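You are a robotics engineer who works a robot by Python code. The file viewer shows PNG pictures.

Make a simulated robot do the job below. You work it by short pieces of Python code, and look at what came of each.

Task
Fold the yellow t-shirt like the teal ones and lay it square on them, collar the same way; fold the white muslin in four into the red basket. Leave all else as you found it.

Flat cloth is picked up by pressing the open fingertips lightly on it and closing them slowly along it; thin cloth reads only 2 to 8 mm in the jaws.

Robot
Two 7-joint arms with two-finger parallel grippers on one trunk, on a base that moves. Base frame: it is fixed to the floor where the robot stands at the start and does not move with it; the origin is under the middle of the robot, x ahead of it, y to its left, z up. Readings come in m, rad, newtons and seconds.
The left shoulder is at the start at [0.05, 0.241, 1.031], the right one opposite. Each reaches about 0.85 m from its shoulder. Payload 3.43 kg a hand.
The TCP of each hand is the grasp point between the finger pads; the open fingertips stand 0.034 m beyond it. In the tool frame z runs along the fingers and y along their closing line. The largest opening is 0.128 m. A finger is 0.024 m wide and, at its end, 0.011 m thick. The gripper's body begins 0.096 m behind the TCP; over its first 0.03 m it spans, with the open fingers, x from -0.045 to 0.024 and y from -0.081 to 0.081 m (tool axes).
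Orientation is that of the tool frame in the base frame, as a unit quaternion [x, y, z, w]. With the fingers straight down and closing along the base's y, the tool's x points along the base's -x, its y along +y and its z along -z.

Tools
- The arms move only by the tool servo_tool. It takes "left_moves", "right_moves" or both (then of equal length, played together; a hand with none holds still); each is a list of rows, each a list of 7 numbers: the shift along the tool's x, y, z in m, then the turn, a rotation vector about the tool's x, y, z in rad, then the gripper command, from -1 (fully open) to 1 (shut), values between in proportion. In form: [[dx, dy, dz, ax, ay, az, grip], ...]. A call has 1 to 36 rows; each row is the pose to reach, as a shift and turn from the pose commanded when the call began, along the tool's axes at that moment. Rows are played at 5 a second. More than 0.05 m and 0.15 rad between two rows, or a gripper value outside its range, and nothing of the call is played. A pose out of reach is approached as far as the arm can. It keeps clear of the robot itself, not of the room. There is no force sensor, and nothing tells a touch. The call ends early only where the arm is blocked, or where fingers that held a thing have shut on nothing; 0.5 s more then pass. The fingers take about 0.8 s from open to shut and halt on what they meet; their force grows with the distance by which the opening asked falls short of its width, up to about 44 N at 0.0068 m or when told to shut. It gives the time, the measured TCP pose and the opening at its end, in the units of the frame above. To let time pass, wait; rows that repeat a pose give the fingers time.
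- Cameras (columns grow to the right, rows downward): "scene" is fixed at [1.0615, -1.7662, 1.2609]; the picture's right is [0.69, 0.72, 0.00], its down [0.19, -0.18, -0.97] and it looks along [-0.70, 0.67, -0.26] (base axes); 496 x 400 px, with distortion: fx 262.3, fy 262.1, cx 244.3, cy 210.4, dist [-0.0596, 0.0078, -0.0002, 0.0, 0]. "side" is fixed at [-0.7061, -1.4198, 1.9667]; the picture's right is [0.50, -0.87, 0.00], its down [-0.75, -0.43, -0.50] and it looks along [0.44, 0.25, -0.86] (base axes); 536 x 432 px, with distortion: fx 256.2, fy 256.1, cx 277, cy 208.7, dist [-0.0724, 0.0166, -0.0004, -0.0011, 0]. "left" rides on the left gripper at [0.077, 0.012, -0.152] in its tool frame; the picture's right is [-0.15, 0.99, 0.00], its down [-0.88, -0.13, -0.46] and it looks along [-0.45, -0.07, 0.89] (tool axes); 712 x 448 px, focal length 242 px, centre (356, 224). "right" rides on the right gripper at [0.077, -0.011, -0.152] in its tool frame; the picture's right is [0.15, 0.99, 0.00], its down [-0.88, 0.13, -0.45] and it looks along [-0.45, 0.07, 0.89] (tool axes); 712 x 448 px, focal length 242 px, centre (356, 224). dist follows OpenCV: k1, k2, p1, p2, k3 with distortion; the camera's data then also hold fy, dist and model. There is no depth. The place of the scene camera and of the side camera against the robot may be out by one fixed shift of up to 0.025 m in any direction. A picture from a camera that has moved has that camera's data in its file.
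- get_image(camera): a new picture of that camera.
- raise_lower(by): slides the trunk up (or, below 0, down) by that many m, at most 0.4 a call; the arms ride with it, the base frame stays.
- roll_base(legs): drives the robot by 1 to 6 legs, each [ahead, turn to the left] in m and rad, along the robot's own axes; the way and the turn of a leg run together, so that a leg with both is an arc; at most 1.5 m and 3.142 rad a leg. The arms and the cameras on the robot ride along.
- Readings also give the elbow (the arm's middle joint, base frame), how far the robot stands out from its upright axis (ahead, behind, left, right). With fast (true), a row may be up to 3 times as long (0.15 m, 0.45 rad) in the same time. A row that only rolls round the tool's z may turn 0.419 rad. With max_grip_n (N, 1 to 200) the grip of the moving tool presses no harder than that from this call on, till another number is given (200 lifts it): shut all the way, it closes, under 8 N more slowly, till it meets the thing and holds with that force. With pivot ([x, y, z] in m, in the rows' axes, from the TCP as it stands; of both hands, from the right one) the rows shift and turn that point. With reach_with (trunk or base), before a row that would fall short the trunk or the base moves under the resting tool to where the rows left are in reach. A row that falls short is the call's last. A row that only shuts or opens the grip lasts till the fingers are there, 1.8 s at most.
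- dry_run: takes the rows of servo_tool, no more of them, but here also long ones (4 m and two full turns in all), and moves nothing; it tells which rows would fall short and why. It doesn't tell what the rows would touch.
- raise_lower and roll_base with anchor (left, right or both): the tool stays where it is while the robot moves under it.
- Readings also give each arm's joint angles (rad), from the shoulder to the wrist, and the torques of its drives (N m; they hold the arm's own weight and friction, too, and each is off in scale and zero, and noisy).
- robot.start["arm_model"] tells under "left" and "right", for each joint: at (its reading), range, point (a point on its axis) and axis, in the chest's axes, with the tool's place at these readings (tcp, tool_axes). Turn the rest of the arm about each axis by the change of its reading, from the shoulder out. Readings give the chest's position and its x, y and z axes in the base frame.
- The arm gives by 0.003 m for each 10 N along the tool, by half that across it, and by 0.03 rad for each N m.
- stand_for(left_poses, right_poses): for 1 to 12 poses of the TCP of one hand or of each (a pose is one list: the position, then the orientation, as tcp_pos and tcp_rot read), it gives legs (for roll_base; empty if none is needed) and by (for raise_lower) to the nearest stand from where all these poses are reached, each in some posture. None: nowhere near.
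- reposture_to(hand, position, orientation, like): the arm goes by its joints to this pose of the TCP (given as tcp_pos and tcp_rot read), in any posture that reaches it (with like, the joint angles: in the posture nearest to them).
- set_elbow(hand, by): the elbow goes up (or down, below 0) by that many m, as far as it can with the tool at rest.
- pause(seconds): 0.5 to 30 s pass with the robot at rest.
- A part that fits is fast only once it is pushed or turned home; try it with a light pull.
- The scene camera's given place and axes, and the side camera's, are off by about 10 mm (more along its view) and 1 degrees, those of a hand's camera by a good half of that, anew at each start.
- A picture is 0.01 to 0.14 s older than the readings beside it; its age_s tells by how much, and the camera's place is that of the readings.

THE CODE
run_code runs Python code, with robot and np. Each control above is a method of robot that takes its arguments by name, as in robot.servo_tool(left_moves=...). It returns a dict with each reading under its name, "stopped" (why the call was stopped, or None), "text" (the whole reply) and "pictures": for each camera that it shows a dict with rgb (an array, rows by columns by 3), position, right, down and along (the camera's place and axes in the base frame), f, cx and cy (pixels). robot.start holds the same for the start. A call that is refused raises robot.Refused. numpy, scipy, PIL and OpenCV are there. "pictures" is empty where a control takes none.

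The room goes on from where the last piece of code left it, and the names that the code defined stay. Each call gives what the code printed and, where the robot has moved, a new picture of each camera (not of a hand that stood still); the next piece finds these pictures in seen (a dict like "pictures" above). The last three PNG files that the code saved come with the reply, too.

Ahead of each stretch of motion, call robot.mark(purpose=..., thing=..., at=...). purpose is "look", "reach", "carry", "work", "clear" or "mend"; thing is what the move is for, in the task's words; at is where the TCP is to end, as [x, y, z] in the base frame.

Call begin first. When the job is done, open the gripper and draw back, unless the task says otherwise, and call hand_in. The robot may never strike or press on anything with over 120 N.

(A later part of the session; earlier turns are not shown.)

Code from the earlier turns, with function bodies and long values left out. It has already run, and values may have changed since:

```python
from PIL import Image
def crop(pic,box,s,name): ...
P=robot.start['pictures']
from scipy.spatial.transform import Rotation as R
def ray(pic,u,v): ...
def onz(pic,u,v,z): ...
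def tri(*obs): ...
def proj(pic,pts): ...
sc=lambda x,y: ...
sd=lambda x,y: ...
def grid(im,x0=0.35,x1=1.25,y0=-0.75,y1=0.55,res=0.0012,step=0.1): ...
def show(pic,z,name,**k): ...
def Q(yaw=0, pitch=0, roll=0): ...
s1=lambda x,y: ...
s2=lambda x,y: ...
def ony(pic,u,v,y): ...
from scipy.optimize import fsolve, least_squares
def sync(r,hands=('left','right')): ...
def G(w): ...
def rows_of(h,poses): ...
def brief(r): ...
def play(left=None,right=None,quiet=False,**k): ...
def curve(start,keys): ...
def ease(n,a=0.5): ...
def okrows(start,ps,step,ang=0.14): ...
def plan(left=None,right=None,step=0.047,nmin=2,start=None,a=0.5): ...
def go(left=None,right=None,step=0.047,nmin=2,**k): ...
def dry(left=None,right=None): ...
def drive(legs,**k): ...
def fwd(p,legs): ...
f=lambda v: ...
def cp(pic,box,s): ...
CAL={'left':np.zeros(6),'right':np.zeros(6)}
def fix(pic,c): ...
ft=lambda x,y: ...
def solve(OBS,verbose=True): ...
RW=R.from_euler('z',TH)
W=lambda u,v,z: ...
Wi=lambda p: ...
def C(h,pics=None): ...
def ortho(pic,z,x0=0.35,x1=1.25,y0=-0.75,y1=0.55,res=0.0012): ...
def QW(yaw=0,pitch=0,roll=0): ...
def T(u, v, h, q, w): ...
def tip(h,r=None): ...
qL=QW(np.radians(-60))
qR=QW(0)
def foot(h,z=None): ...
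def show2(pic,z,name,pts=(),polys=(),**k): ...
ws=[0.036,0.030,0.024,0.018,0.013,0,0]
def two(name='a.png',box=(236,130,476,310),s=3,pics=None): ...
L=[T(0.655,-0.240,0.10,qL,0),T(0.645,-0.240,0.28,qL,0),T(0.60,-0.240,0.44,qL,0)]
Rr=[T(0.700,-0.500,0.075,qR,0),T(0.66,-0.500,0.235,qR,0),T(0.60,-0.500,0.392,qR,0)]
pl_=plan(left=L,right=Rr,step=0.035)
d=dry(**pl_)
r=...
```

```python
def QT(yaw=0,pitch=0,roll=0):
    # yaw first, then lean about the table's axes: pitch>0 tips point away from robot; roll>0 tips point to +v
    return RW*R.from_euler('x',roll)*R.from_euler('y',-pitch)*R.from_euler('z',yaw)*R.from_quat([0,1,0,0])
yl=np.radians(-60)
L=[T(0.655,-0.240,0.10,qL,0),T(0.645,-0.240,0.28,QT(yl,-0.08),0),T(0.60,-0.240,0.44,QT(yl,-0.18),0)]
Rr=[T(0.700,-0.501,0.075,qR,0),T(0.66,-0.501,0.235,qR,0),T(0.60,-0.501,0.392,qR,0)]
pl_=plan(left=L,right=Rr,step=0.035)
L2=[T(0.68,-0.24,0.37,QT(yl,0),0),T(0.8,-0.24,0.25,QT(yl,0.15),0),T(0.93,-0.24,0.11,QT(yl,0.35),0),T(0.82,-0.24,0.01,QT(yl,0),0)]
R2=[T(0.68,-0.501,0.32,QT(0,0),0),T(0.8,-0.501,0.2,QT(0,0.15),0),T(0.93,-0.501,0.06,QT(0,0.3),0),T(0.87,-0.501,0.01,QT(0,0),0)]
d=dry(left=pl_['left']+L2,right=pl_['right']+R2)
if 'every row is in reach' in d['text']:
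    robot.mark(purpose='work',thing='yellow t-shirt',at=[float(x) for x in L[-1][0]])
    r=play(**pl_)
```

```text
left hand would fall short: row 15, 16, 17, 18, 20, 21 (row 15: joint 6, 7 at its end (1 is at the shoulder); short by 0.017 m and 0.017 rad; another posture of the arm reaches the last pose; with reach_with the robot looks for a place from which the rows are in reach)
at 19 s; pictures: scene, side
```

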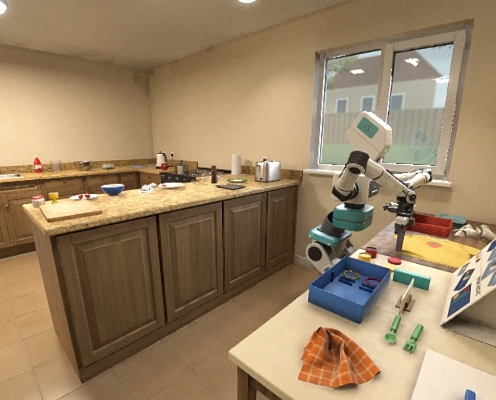

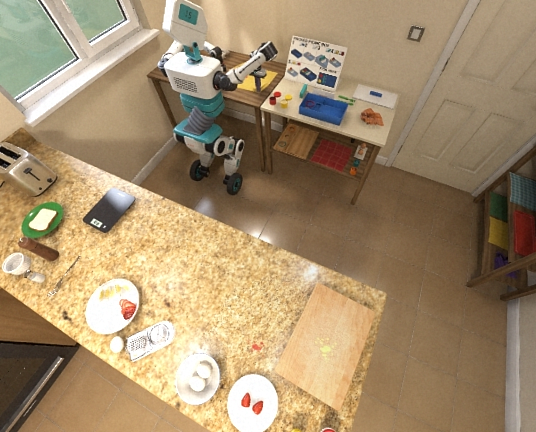

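```python
def flip(yaw,pit,rol,ut):
    L=[T(0.655,-0.240,0.10,QT(yl,0,rol*0.25),0),T(0.645,-0.240,0.28,QT((yl+yaw)/2,pit*0.6,rol*0.7),0),T(ut,-0.240,0.44,QT(yaw,pit,rol),0)]
    Rr=[T(0.700,-0.501,0.075,qR,0),T(0.66,-0.501,0.235,qR,0),T(ut,-0.501,0.392,qR,0)]
    L2=[T(0.68,-0.24,0.37,QT(yaw,0.1,rol*0.8),0),T(0.8,-0.24,0.25,QT(yl,0.2,rol*0.6),0),T(0.93,-0.24,0.11,QT(yl,0.35,rol*0.4),0),T(0.82,-0.24,0.01,QT(yl,0),0)]
    return plan(left=L,right=Rr,step=0.035),L2
for a in [(yl,0,-0.4,0.60),(yl,0,-0.3,0.61),(-0.7,0,-0.4,0.60),(yl,0.1,-0.5,0.6)]:
    print(a);pl_,L2=flip(*a);d=dry(left=pl_['left']+L2,right=pl_['right']+R2)
```

```text
(np.float64(-1.0471975511965976), 0, -0.4, 0.6)
left hand would fall short: row 20 (row 20: joint 7 at its end (1 is at the shoulder); short by 0.029 m and 0.035 rad; another posture of the arm reaches the last pose; with reach_with the robot looks for a place from which the rows are in reach)
(np.float64(-1.0471975511965976), 0, -0.3, 0.61)
left hand would fall short: row 20, 21 (row 20: joint 7 at its end (1 is at the shoulder); short by 0.035 m and 0.035 rad; another posture of the arm reaches the last pose; with reach_with the robot looks for a place from which the rows are in reach)
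(-0.7, 0, -0.4, 0.6)
left hand would fall short: row 20 (row 20: joint 7 at its end (1 is at the shoulder); short by 0.029 m and 0.035 rad; another posture of the arm reaches the last pose; with reach_with the robot looks for a place from which the rows are in reach)
(np.float64(-1.0471975511965976), 0.1, -0.5, 0.6)
left hand would fall short: row 20 (row 20: joint 7 at its end (1 is at the shoulder); short by 0.022 m and 0.017 rad; another posture of the arm reaches the last pose; with reach_with the robot looks for a place from which the rows are in reach)
at 19 s; pictures: scene, side
```

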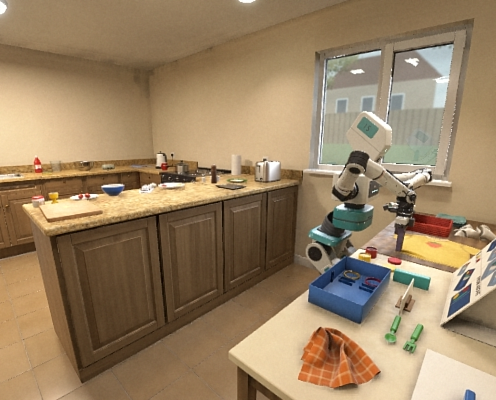

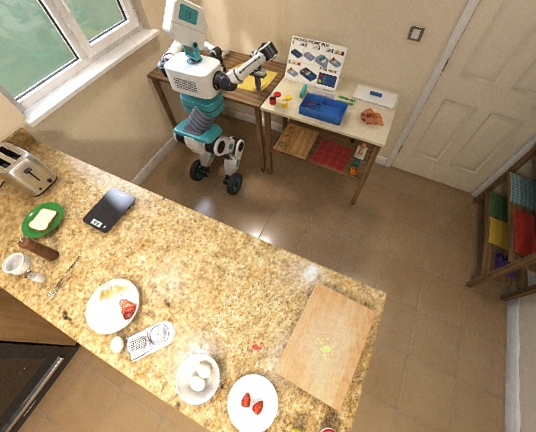

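```python
pl_,L2=flip(yl,0,-0.4,0.60)
L2=[T(0.68,-0.24,0.37,QT(-0.95,0.1,-0.32),0),T(0.8,-0.24,0.25,QT(-0.8,0.2,-0.25),0),T(0.93,-0.24,0.11,QT(-0.65,0.35,-0.15),0),T(0.82,-0.24,0.01,QT(-0.85,0),0)]
d=dry(left=pl_['left']+L2,right=pl_['right']+R2)
if 'every row is in reach' in d['text']:
    robot.mark(purpose='work',thing='yellow t-shirt',at=[float(x) for x in pl_['left'][-1][0]])
    r=play(**pl_)
```

```text
every row is in reach
t 22.9 stopped None
  left [ 0.6155 -0.1797  1.249 ] err [-0.0002  0.0002 -0.0003] w 0.0049 elbow [0.581, 0.126, 1.257] q [2.389, 0.298, -1.079, 1.337, -0.735, 1.892, -2.608]
  right [ 0.637  -0.4537  1.2043] err [ 0.0002 -0.0003  0.0003] w 0.0044 elbow [0.422, -0.607, 1.295] q [0.127, 2.557, 0.628, 1.566, 2.724, -2.012, 0.572]
  base [0.3571, -0.2076, 0.085] chest [0.3582, -0.2084, 1.0304]
at 23 s; pictures: scene, right, left, side
```

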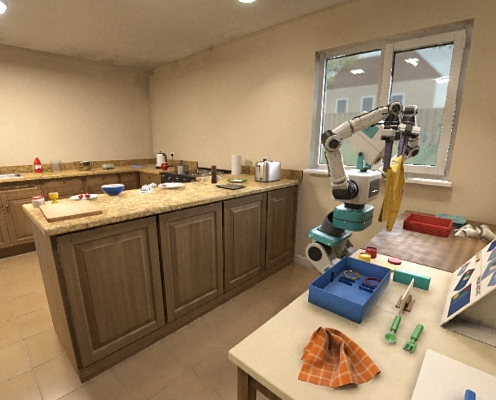

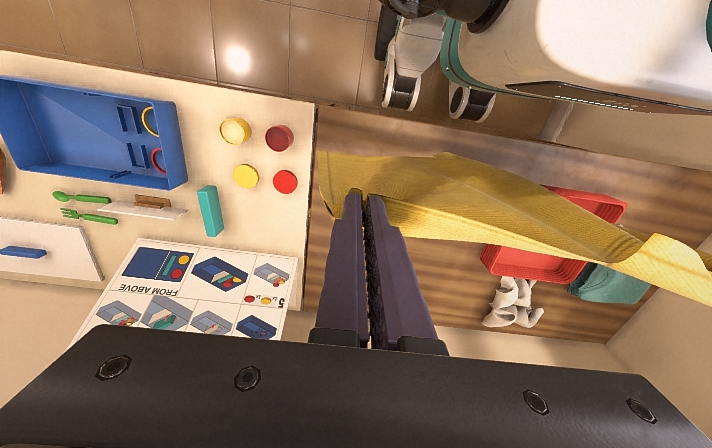

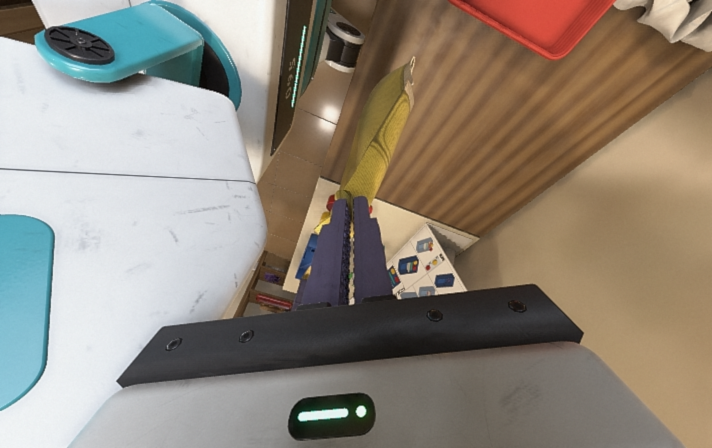

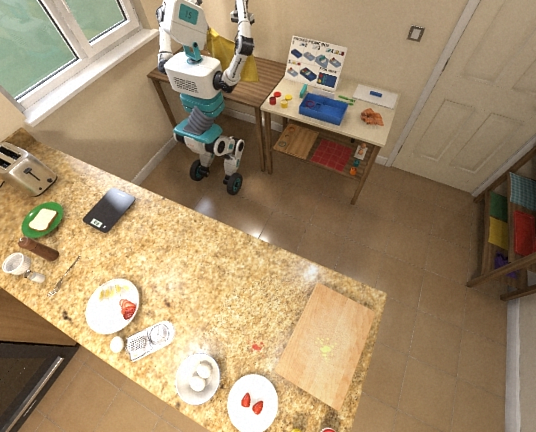

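```python
H1=dict(seen)
crop(seen['scene'],(350,130,450,260),7,'a.png')
crop(seen['right'],(300,130,712,320),3,'b.png')
crop(seen['right'],(470,260,560,340),9,'c.png')
```

```text
at 23 s; pictures: a.png, b.png, c.png
```

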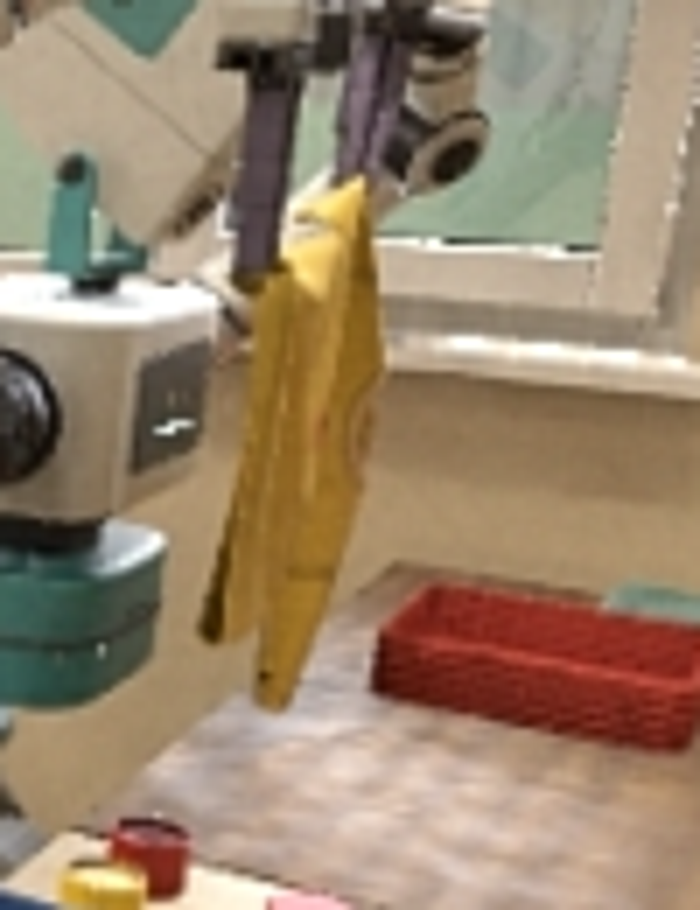

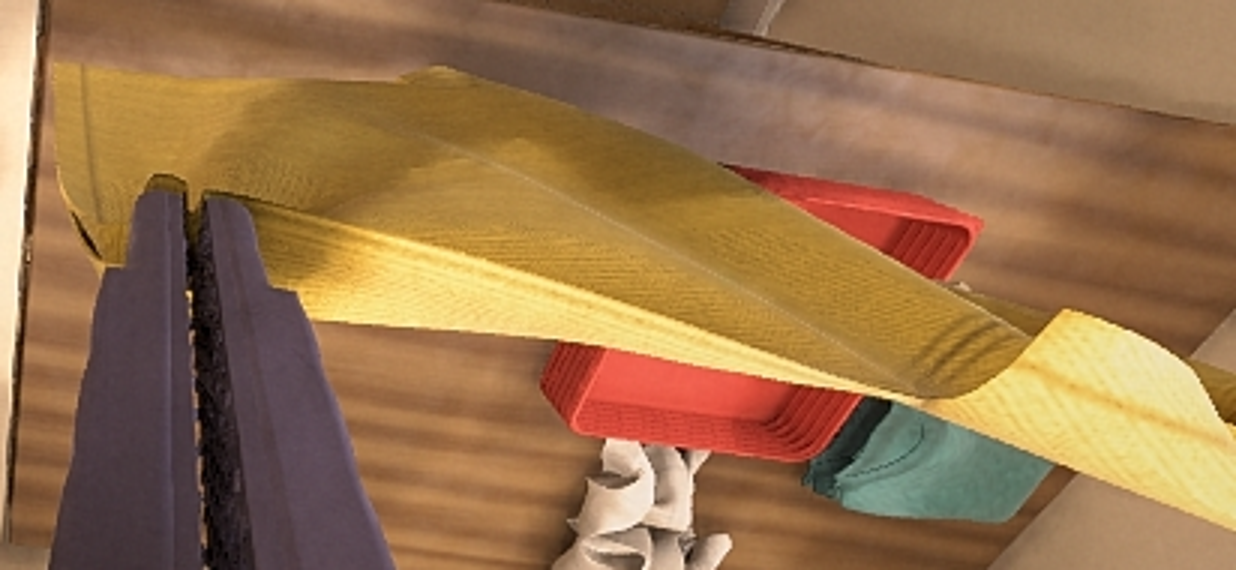

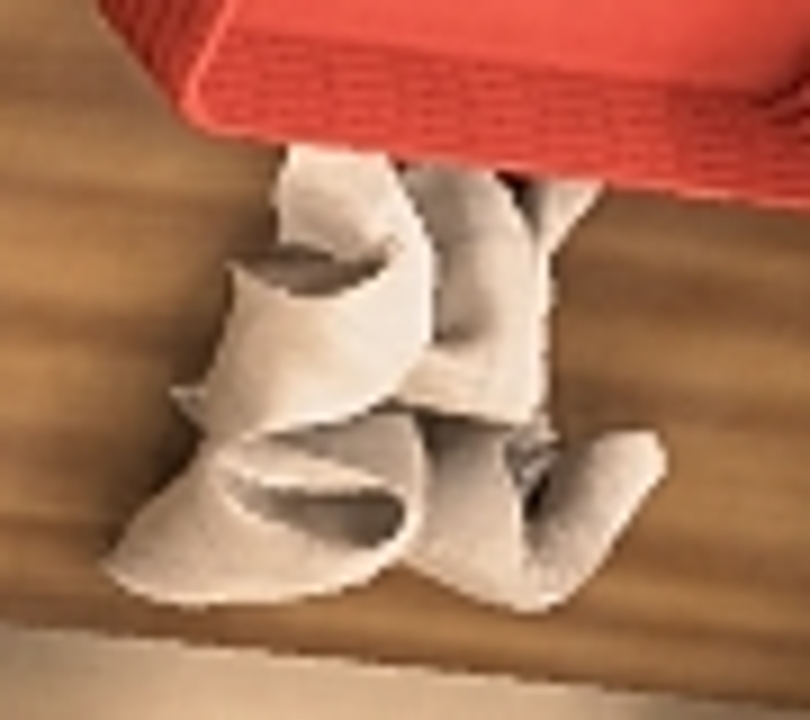

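```python
L=[T(0.628,-0.24,0.405,QT(-1.0,0.03,-0.38),0),T(0.80,-0.24,0.24,QT(-0.8,0.2,-0.25),0),T(0.95,-0.24,0.11,QT(-0.62,0.42,-0.15),0)]
Rr=[T(0.628,-0.501,0.357,QT(0,0.03),0),T(0.795,-0.501,0.193,QT(0,0.12),0),T(0.935,-0.501,0.066,QT(0,0.25),0)]
pl_=plan(left=L,right=Rr,step=0.03)
d=dry(**pl_)
if 'every row is in reach' in d['text']:
    robot.mark(purpose='work',thing='yellow t-shirt',at=[float(x) for x in L[-1][0]])
    r=play(**pl_)
```

```text
every row is in reach
t 29.4 stopped None
  left [ 0.9519 -0.1621  0.9186] err [ 0.0004  0.0006 -0.0001] w 0.0049 elbow [0.68, 0.107, 1.113] q [1.845, 0.218, -1.653, 1.321, -1.623, 1.302, -2.597]
  right [ 0.9622 -0.4278  0.8763] err [-0.0002  0.0004 -0.0006] w 0.0044 elbow [0.66, -0.595, 1.171] q [-0.955, 2.52, 0.82, 1.452, 1.965, -1.108, 0.625]
  base [0.3571, -0.2077, 0.085] chest [0.3579, -0.2085, 1.0313]
at 29 s; pictures: scene, right, left, side
```

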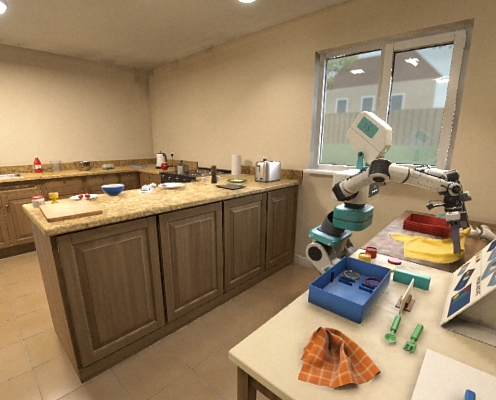

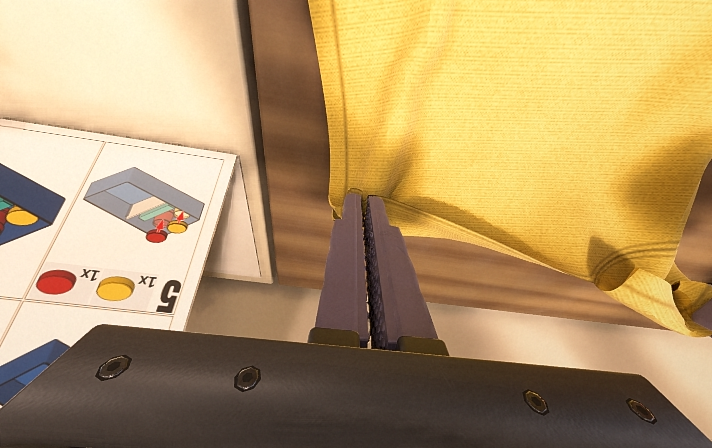

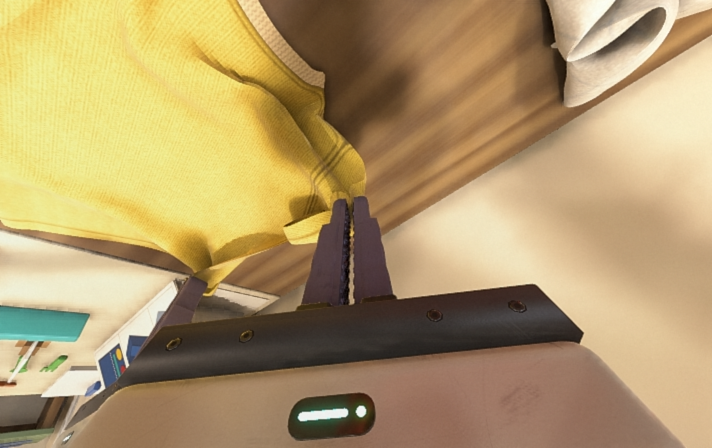

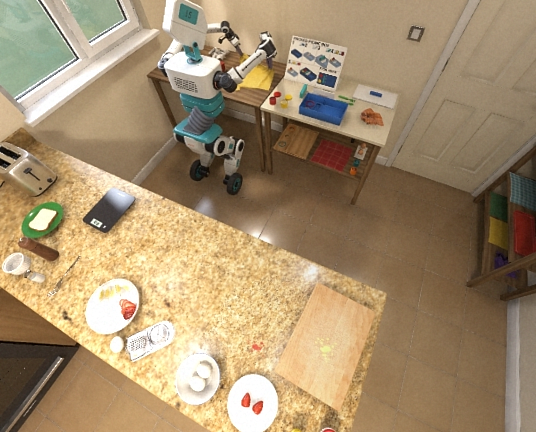

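```python
D=dict(seen)
zs=0.7806
known={'side':[(W(0.6956,-0.5375,zs),sd(888,476)),(W(0.997,-0.540,zs),sd(1000,333)),(W(1.0866,-0.2443,zs),sd(812,238)),(W(1.039,-0.324,zs),sd(852,272)),(W(0.6085,-0.2403,zs),sd(620,458)),(W(0.659,-0.322,zs),sd(700,442)),(W(0.556,0.465,0.778),sd(85,355)),(W(1.153,0.465,0.778),sd(378,117)),
 (np.array([0.3712,0.0315+0.069,0.983]),s2(447,367)),(np.array([0.3712,0.0315-0.069,0.983]),s2(526,391)),(np.array([0.3678,-0.3563+0.069,0.899]),s2(685,500)),(np.array([0.3678,-0.3563-0.069,0.899]),s2(770,530))],
 'scene':[(W(0.6956,-0.5375,zs),sc(340,433)),(W(0.6085,-0.2403,zs),sc(315,298)),(W(0.659,-0.322,zs),sc(345,337)),(W(0.695,-0.306,zs),sc(410,345)),(W(0.556,0.465,0.778),sc(420,145)),(W(0.847,-0.29,zs),sc(640,386)),(W(0.897,-0.138,zs),sc(745,352)),
 (np.array([0.3712,0.0315+0.069,0.983]),s1(557,390)),(np.array([0.3712,0.0315-0.069,0.983]),s1(515,400)),(np.array([0.3678,-0.3563+0.069,0.899]),s1(421,492)),(np.array([0.3678,-0.3563-0.069,0.899]),s1(364,509))]}
for c in known:
    X=np.array([k[0] for k in known[c]]);uv=np.array([k[1][1:] for k in known[c]])
    f=lambda x:np.r_[((proj(fix(P[c],x),X)[0]-uv)/0.5).ravel(),x[:3]/0.025,x[3:]/0.017]
    s_=least_squares(f,np.zeros(6),loss='soft_l1');CAL[c]=s_.x;print(c,s_.x,np.round(s_.fun[:-6]*0.5,1))
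box=dict(x0=0.53,x1=1.13,y0=-0.62,y1=-0.05,res=0.001)
def tops(name='a.png',cams=('left','right','side','scene'),z=0.783,pics=None,pts=(),polys=(),**k):
    k={**box,**k}
    ims=[show2(C(c,pics),z,None,pts=pts,polys=polys,**k) for c in cams]
    if len(ims)==4: im=np.vstack([np.hstack(ims[:2]),np.hstack(ims[2:])])
    else: im=np.hstack(ims)
    Image.fromarray(im).save(name)
tops()
crop(seen['scene'],(380,200,490,280),9,'b.png')
```

```text
side [ 0.023  -0.0053 -0.0044  0.0022 -0.0091  0.0224] [-0.3  0.1  0.7 -0.4  0.4  0.3  0.5  0.1 -1.8  0.  -0.7  1.  -0.3 -0.1 -0.5 -0.2  1.   0.1  0.1  0.2  0.2 -0.4 -0.1 -0.5]
scene [-0.01    0.0019 -0.024   0.0179 -0.0015 -0.0076] [-0.1 -0.  -0.1  0.4  1.6  0.4  0.2  0.   0.3 -0.1  0.2  0.2 -0.9 -0.4 -0.3 -0.1  0.   0.  -0.2 -0.4  0.  -0.1]
at 29 s; pictures: a.png, b.png
```

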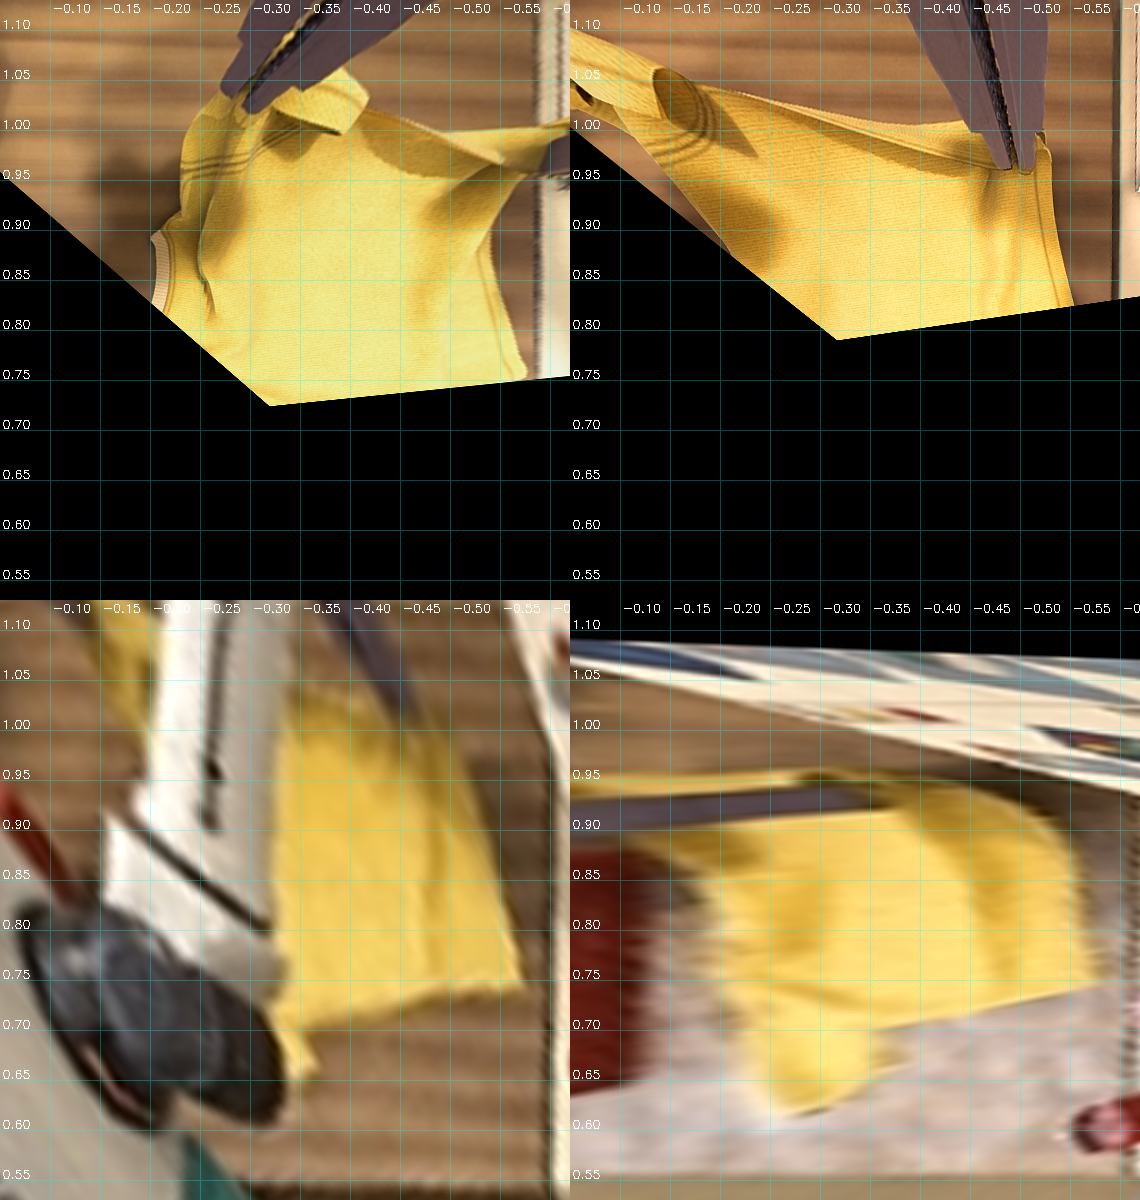

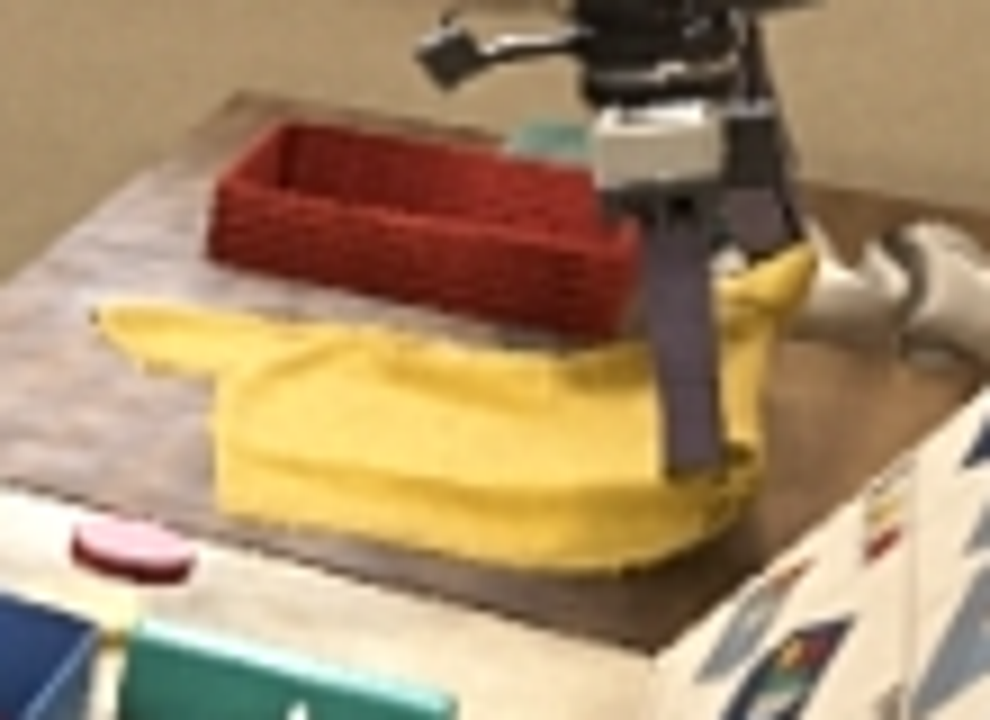

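```python
L=[T(0.905,-0.245,0.083,QT(-0.72,0.26,-0.09),0),T(0.866,-0.252,0.042,QT(-0.82,0.1,-0.03),0),T(0.850,-0.257,0.012,QT(-0.88,0,0),0)]
Rr=[T(0.932,-0.506,0.050,QT(0.05,0.18),0),T(0.926,-0.510,0.028,QT(0.1,0.12),0),T(0.922,-0.513,0.011,QT(0.14,0.08),0)]
pl_=plan(left=L,right=Rr,step=0.025)
d=dry(**pl_)
if 'every row is in reach' in d['text']:
    robot.mark(purpose='work',thing='yellow t-shirt',at=[float(x) for x in L[-1][0]])
    r=play(**pl_)
def snap(cams=('left','right','side','scene')):
    o={}
    for c in cams:
        x=robot.get_image(camera=c)
        o[c]=x['pictures'][c] if 'pictures' in x else x
    return o
pp=snap();tops(pics=pp)
crop(pp['scene'],(380,200,490,280),9,'b.png')
```

```text
every row is in reach
t 31.5 stopped None
  left [ 0.8677 -0.1906  0.8244] err [0.0004 0.0003 0.0004] w 0.0049 elbow [0.696, 0.057, 1.069] q [1.698, 0.052, -1.674, 1.171, -1.412, 1.529, -2.913]
  right [ 0.9558 -0.44    0.8226] err [-0.0002  0.0008 -0.0003] w 0.0042 elbow [0.684, -0.583, 1.138] q [-1.112, 2.559, 0.841, 1.293, 2.049, -1.197, 0.36]
  base [0.3571, -0.2076, 0.085] chest [0.3579, -0.2084, 1.0313]
at 31 s; pictures: scene, right, left, side, a.png, b.png
```

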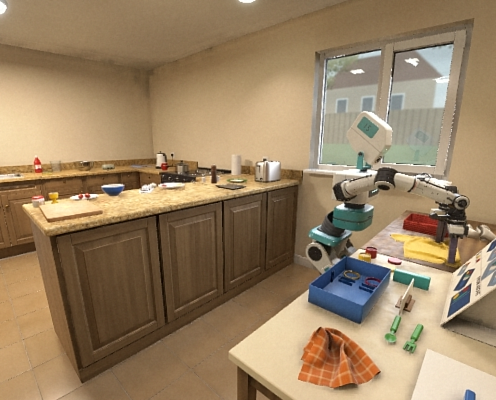

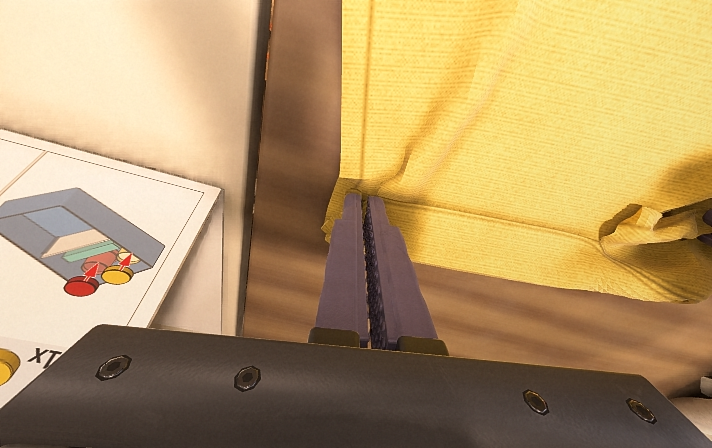

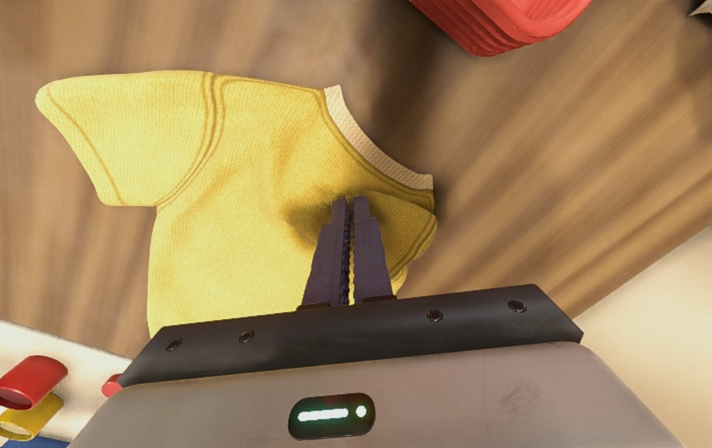

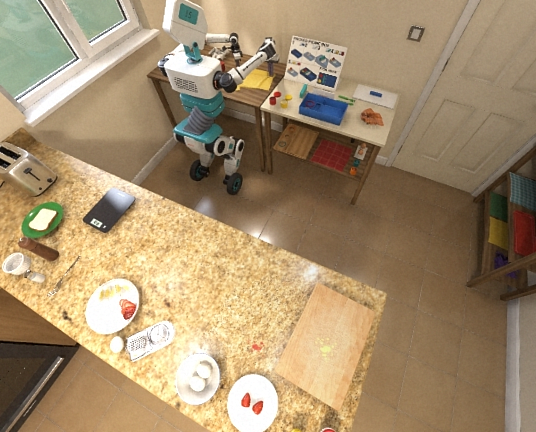

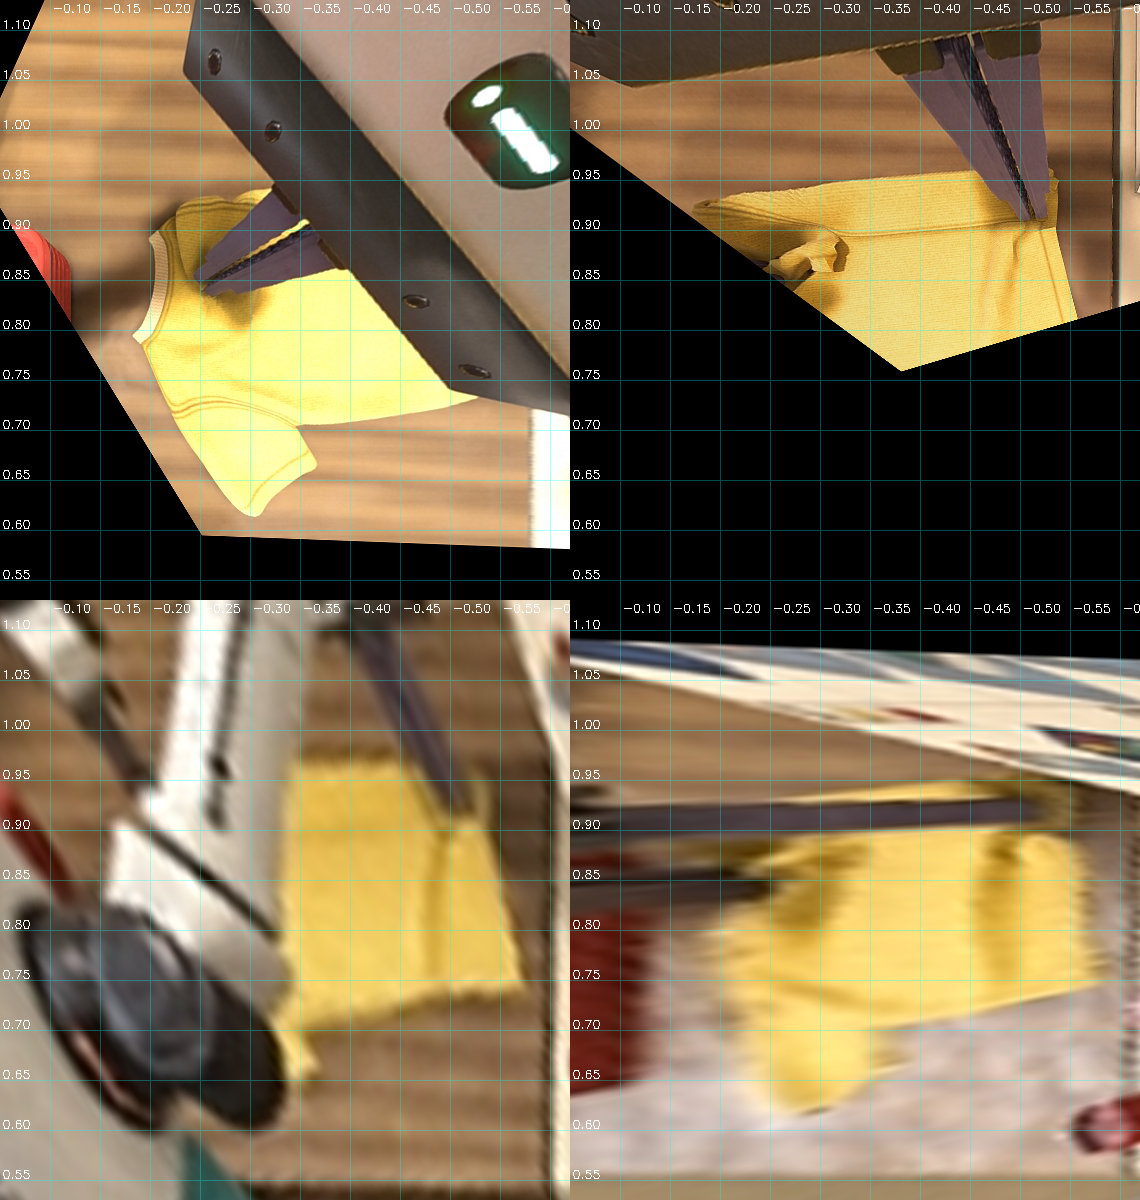

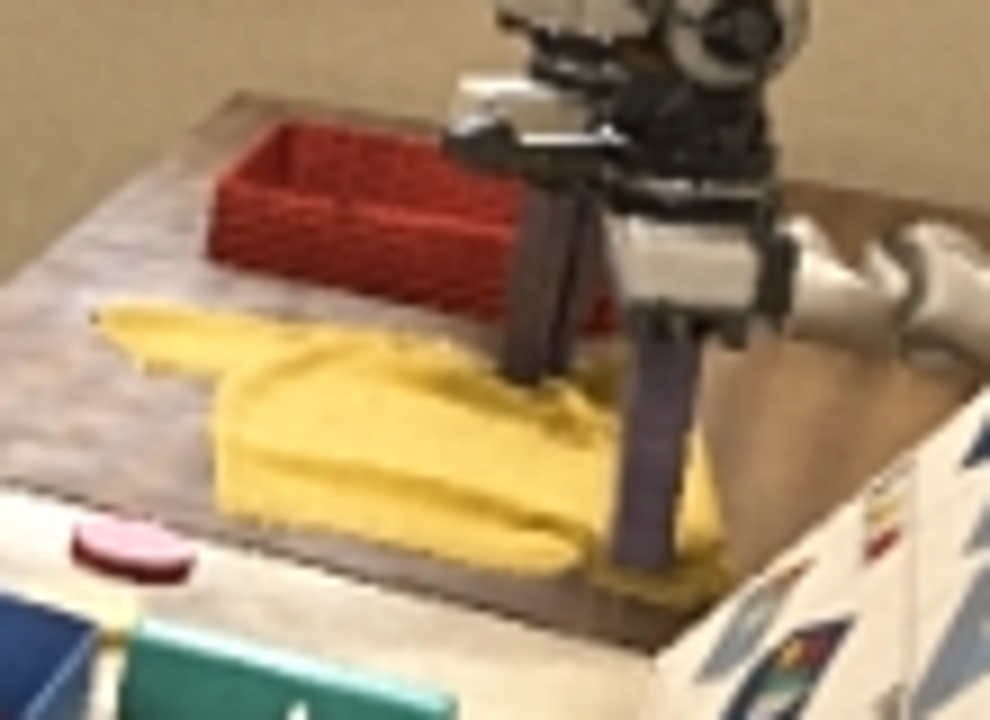

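```python
qa=QT(-0.88,0,0);qb=QT(0.14,0.08)
ea=np.array([-np.sin(-0.88),np.cos(-0.88)]);eb=np.array([-np.sin(0.14),np.cos(0.14)])
L=[];Rr=[]
for w,s_ in [(0.015,0.0),(0.027,0.005),(0.038,0.011),(0.046,0.016),(0.046,0.02)]:
    a=np.array([0.850,-0.257])-ea*s_;b=np.array([0.922,-0.513])-eb*s_*1.1
    L.append(T(*a,0.010,qa,w));Rr.append(T(*b,0.009,qb,w))
st={'left':L[-1],'right':Rr[-1]}
p2=plan(left=[T(a[0]-0.004,a[1],0.05,qa,0.046),T(0.73,-0.26,0.13,QT(-0.6,0.05),0.042)],right=[T(b[0]-0.004,b[1],0.05,qb,0.046),T(0.80,-0.53,0.13,QT(0.14,0.1),0.042)],start=st)
robot.mark(purpose='clear',thing='yellow t-shirt',at=[float(x) for x in p2['left'][-1][0]])
r=play(left=L+p2['left'],right=Rr+p2['right'])
pp=snap();tops(pics=pp)
crop(pp['scene'],(380,200,490,280),9,'b.png')
```

```text
t 34.2 stopped None
  left [ 0.7467 -0.2024  0.9425] err [0.0006 0.0008 0.0005] w 0.0428 elbow [0.67, 0.089, 1.151] q [1.969, 0.164, -1.539, 1.641, -1.225, 1.632, -2.248]
  right [ 0.8352 -0.4672  0.9413] err [ 0.0002 -0.     -0.0005] w 0.0431 elbow [0.581, -0.662, 1.19] q [-0.641, 2.267, 0.808, 1.791, 2.047, -1.412, 0.538]
  base [0.3572, -0.2076, 0.087] chest [0.3581, -0.2085, 1.0301]
at 34 s; pictures: scene, right, left, side, a.png, b.png
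```

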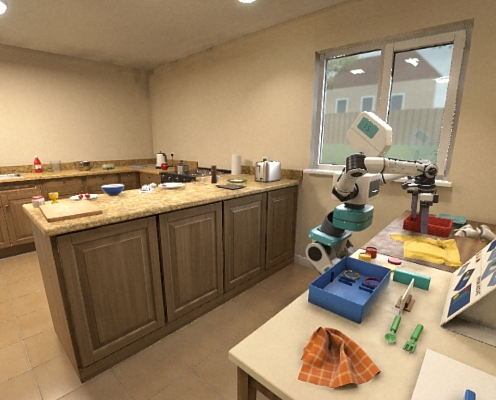

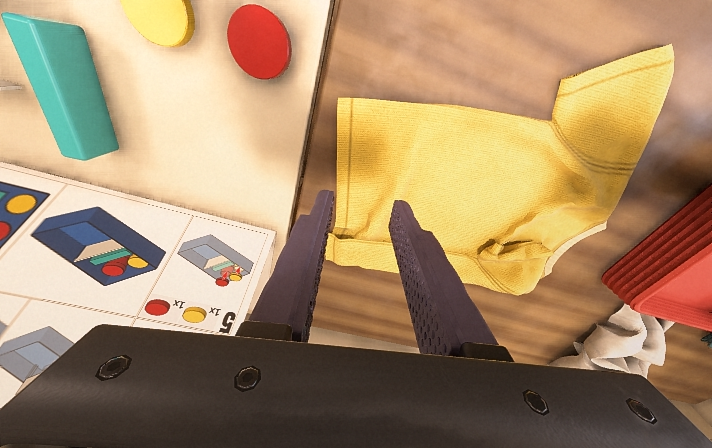

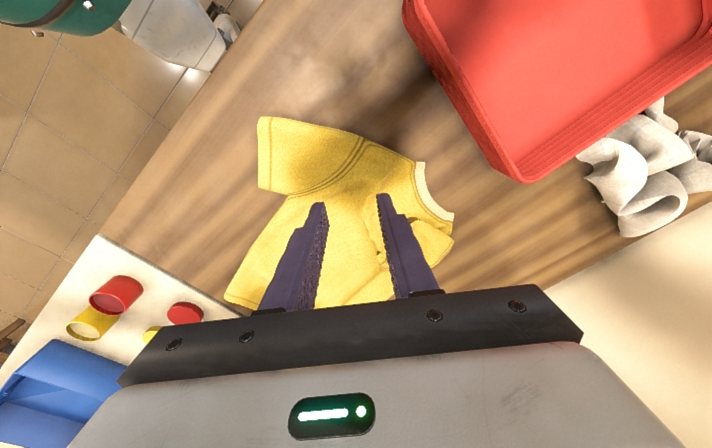

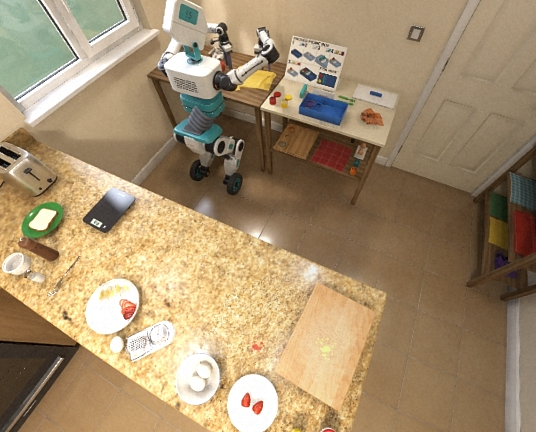

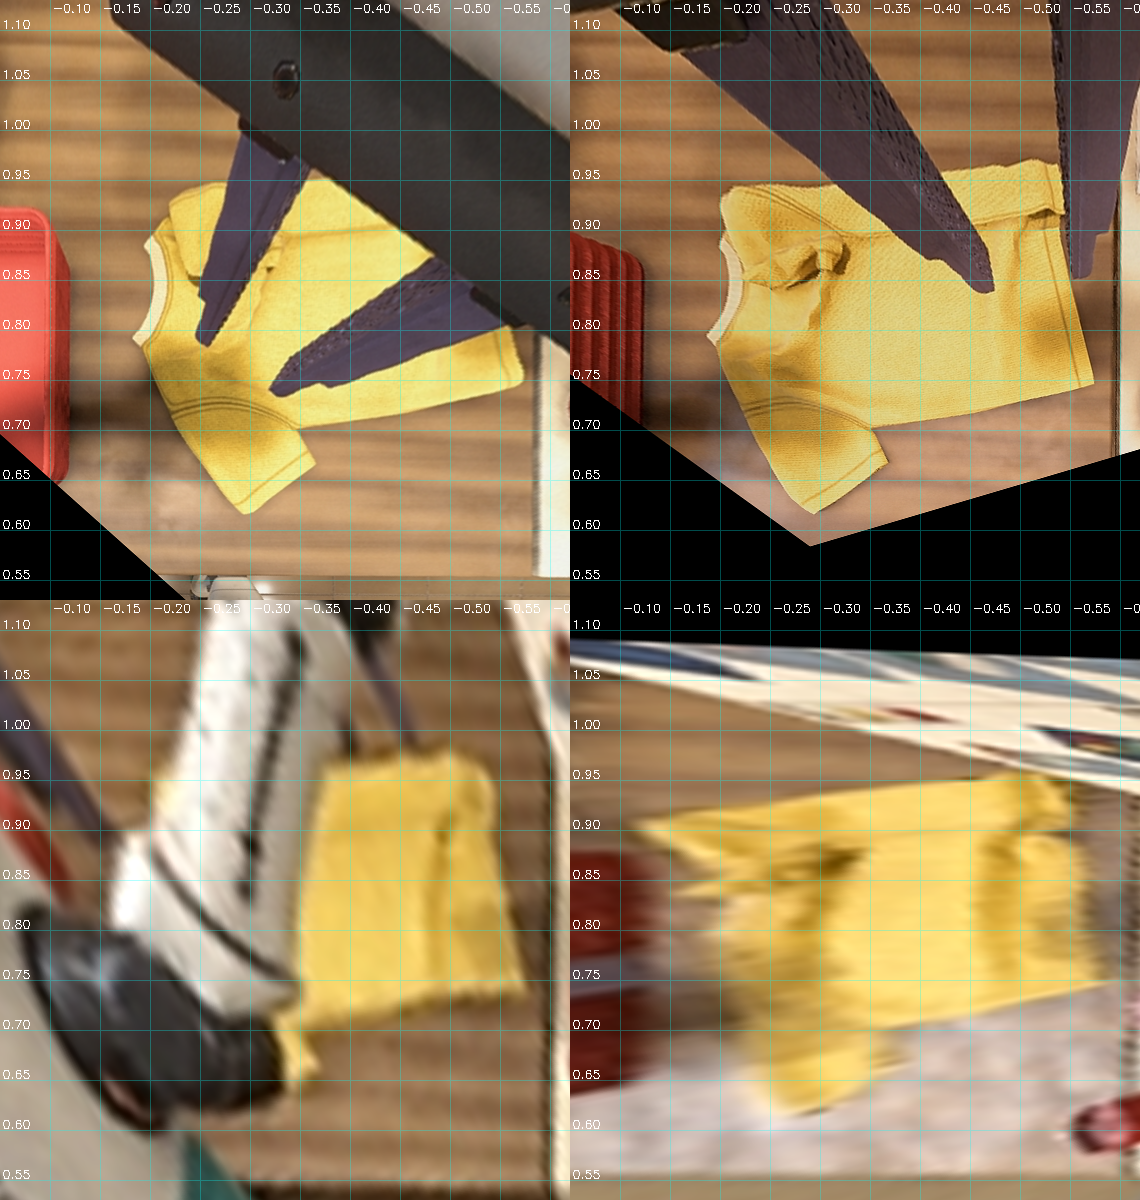

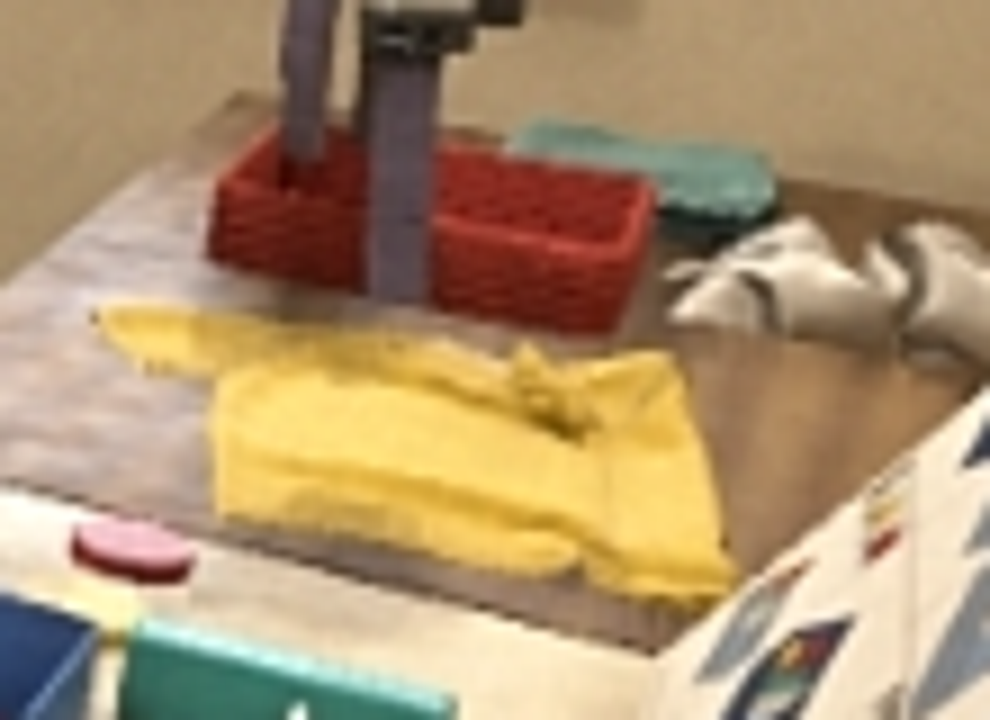

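```python
E=dict(seen)
crop(E['right'],(450,170,620,310),7,'a.png')
show2(C('right'),0.783,'b.png',x0=0.58,x1=1.02,y0=-0.62,y1=-0.15,res=0.0005)
```

```text
at 34 s; pictures: a.png, b.png
```

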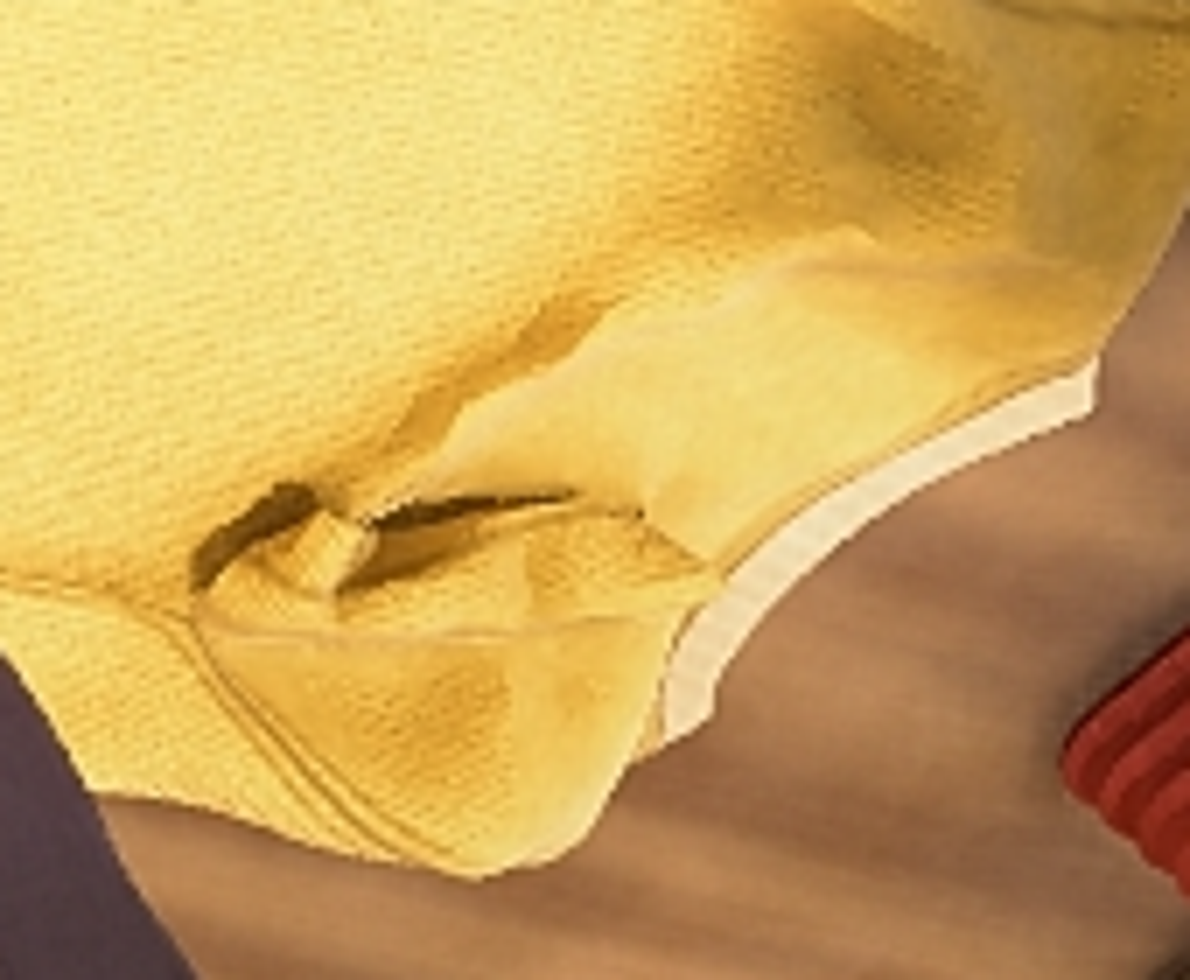

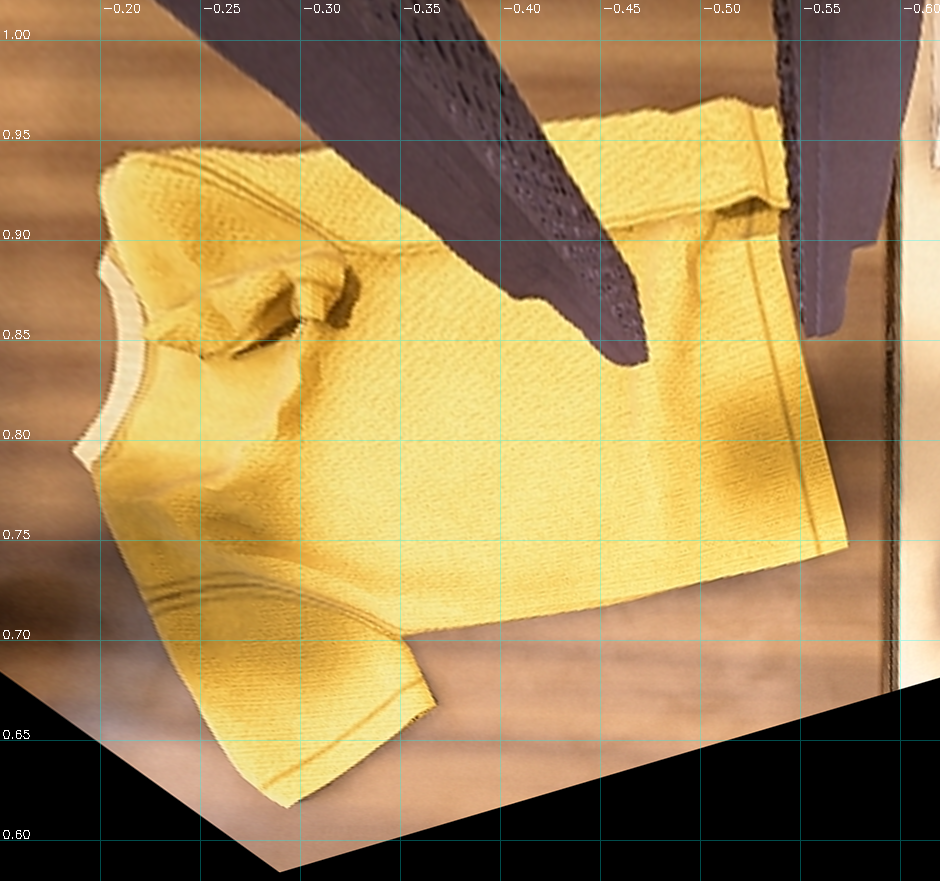

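```python
def pinch(specs,w0,press=0.0025,ws=None):
    # specs: hand -> (u,v,hcontact,q); closing rows creep by a hair so that they flow
    ws=ws or list(np.arange(w0-0.005,0.0125,-0.005))+[0,0]
    out={}
    for h,(u,v,hc,q) in specs.items():
        out[h]=[T(u,v,hc-press+(0.0006 if i%2 else 0)*(i<len(ws)-1),q,w) for i,w in enumerate(ws)]
    return out
qa=QT(np.radians(34));qb=QT(0.2)
a=(0.6415,-0.3115);b=(0.7445,-0.544)
p1=plan(left=[T(a[0]+0.005,a[1],0.04,qa,0.036),T(*a,0.012,qa,0.036)],right=[T(b[0]+0.003,b[1],0.04,qb,0.036),T(*b,0.012,qb,0.036)])
dn={'left':[T(*a,h,qa,0.036) for h in (0.006,0.002,0.001)],'right':[T(*b,h,qb,0.036) for h in (0.006,0.002,0.001)]}
FL=[T(0.665,-0.308,0.065,QT(0.45,0.0,-0.05),0),T(0.745,-0.299,0.112,QT(0.15,-0.05,-0.15),0),T(0.825,-0.290,0.075,QT(-0.15,-0.1,-0.2),0),T(0.864,-0.286,0.026,QT(-0.3,-0.1,-0.2),0)]
FR=[T(0.757,-0.544,0.028,QT(0.18,-0.12),0),T(0.785,-0.542,0.045,QT(0.12,-0.3),0),T(0.817,-0.540,0.034,QT(0.06,-0.45),0),T(0.836,-0.538,0.016,QT(0.03,-0.52),0)]
d=dry(left=p1['left']+dn['left']+FL,right=p1['right']+dn['right']+FR)
if 'every row is in reach' in d['text']:
    robot.mark(purpose='reach',thing='yellow t-shirt',at=[float(x) for x in dn['left'][-1][0]])
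    r=play(left=p1['left']+dn['left'],right=p1['right']+dn['right'])
    print(tip('left'),tip('right'))
    two(pics=snap(('left','right')))
```

```text
right hand would fall short: row 18, 19 (row 18: joint 1, 2 at its end (1 is at the shoulder); short by 0.008 m and 0.035 rad; another posture of the arm reaches the last pose; with reach_with the robot looks for a place from which the rows are in reach)
at 34 s; pictures: scene, side
```

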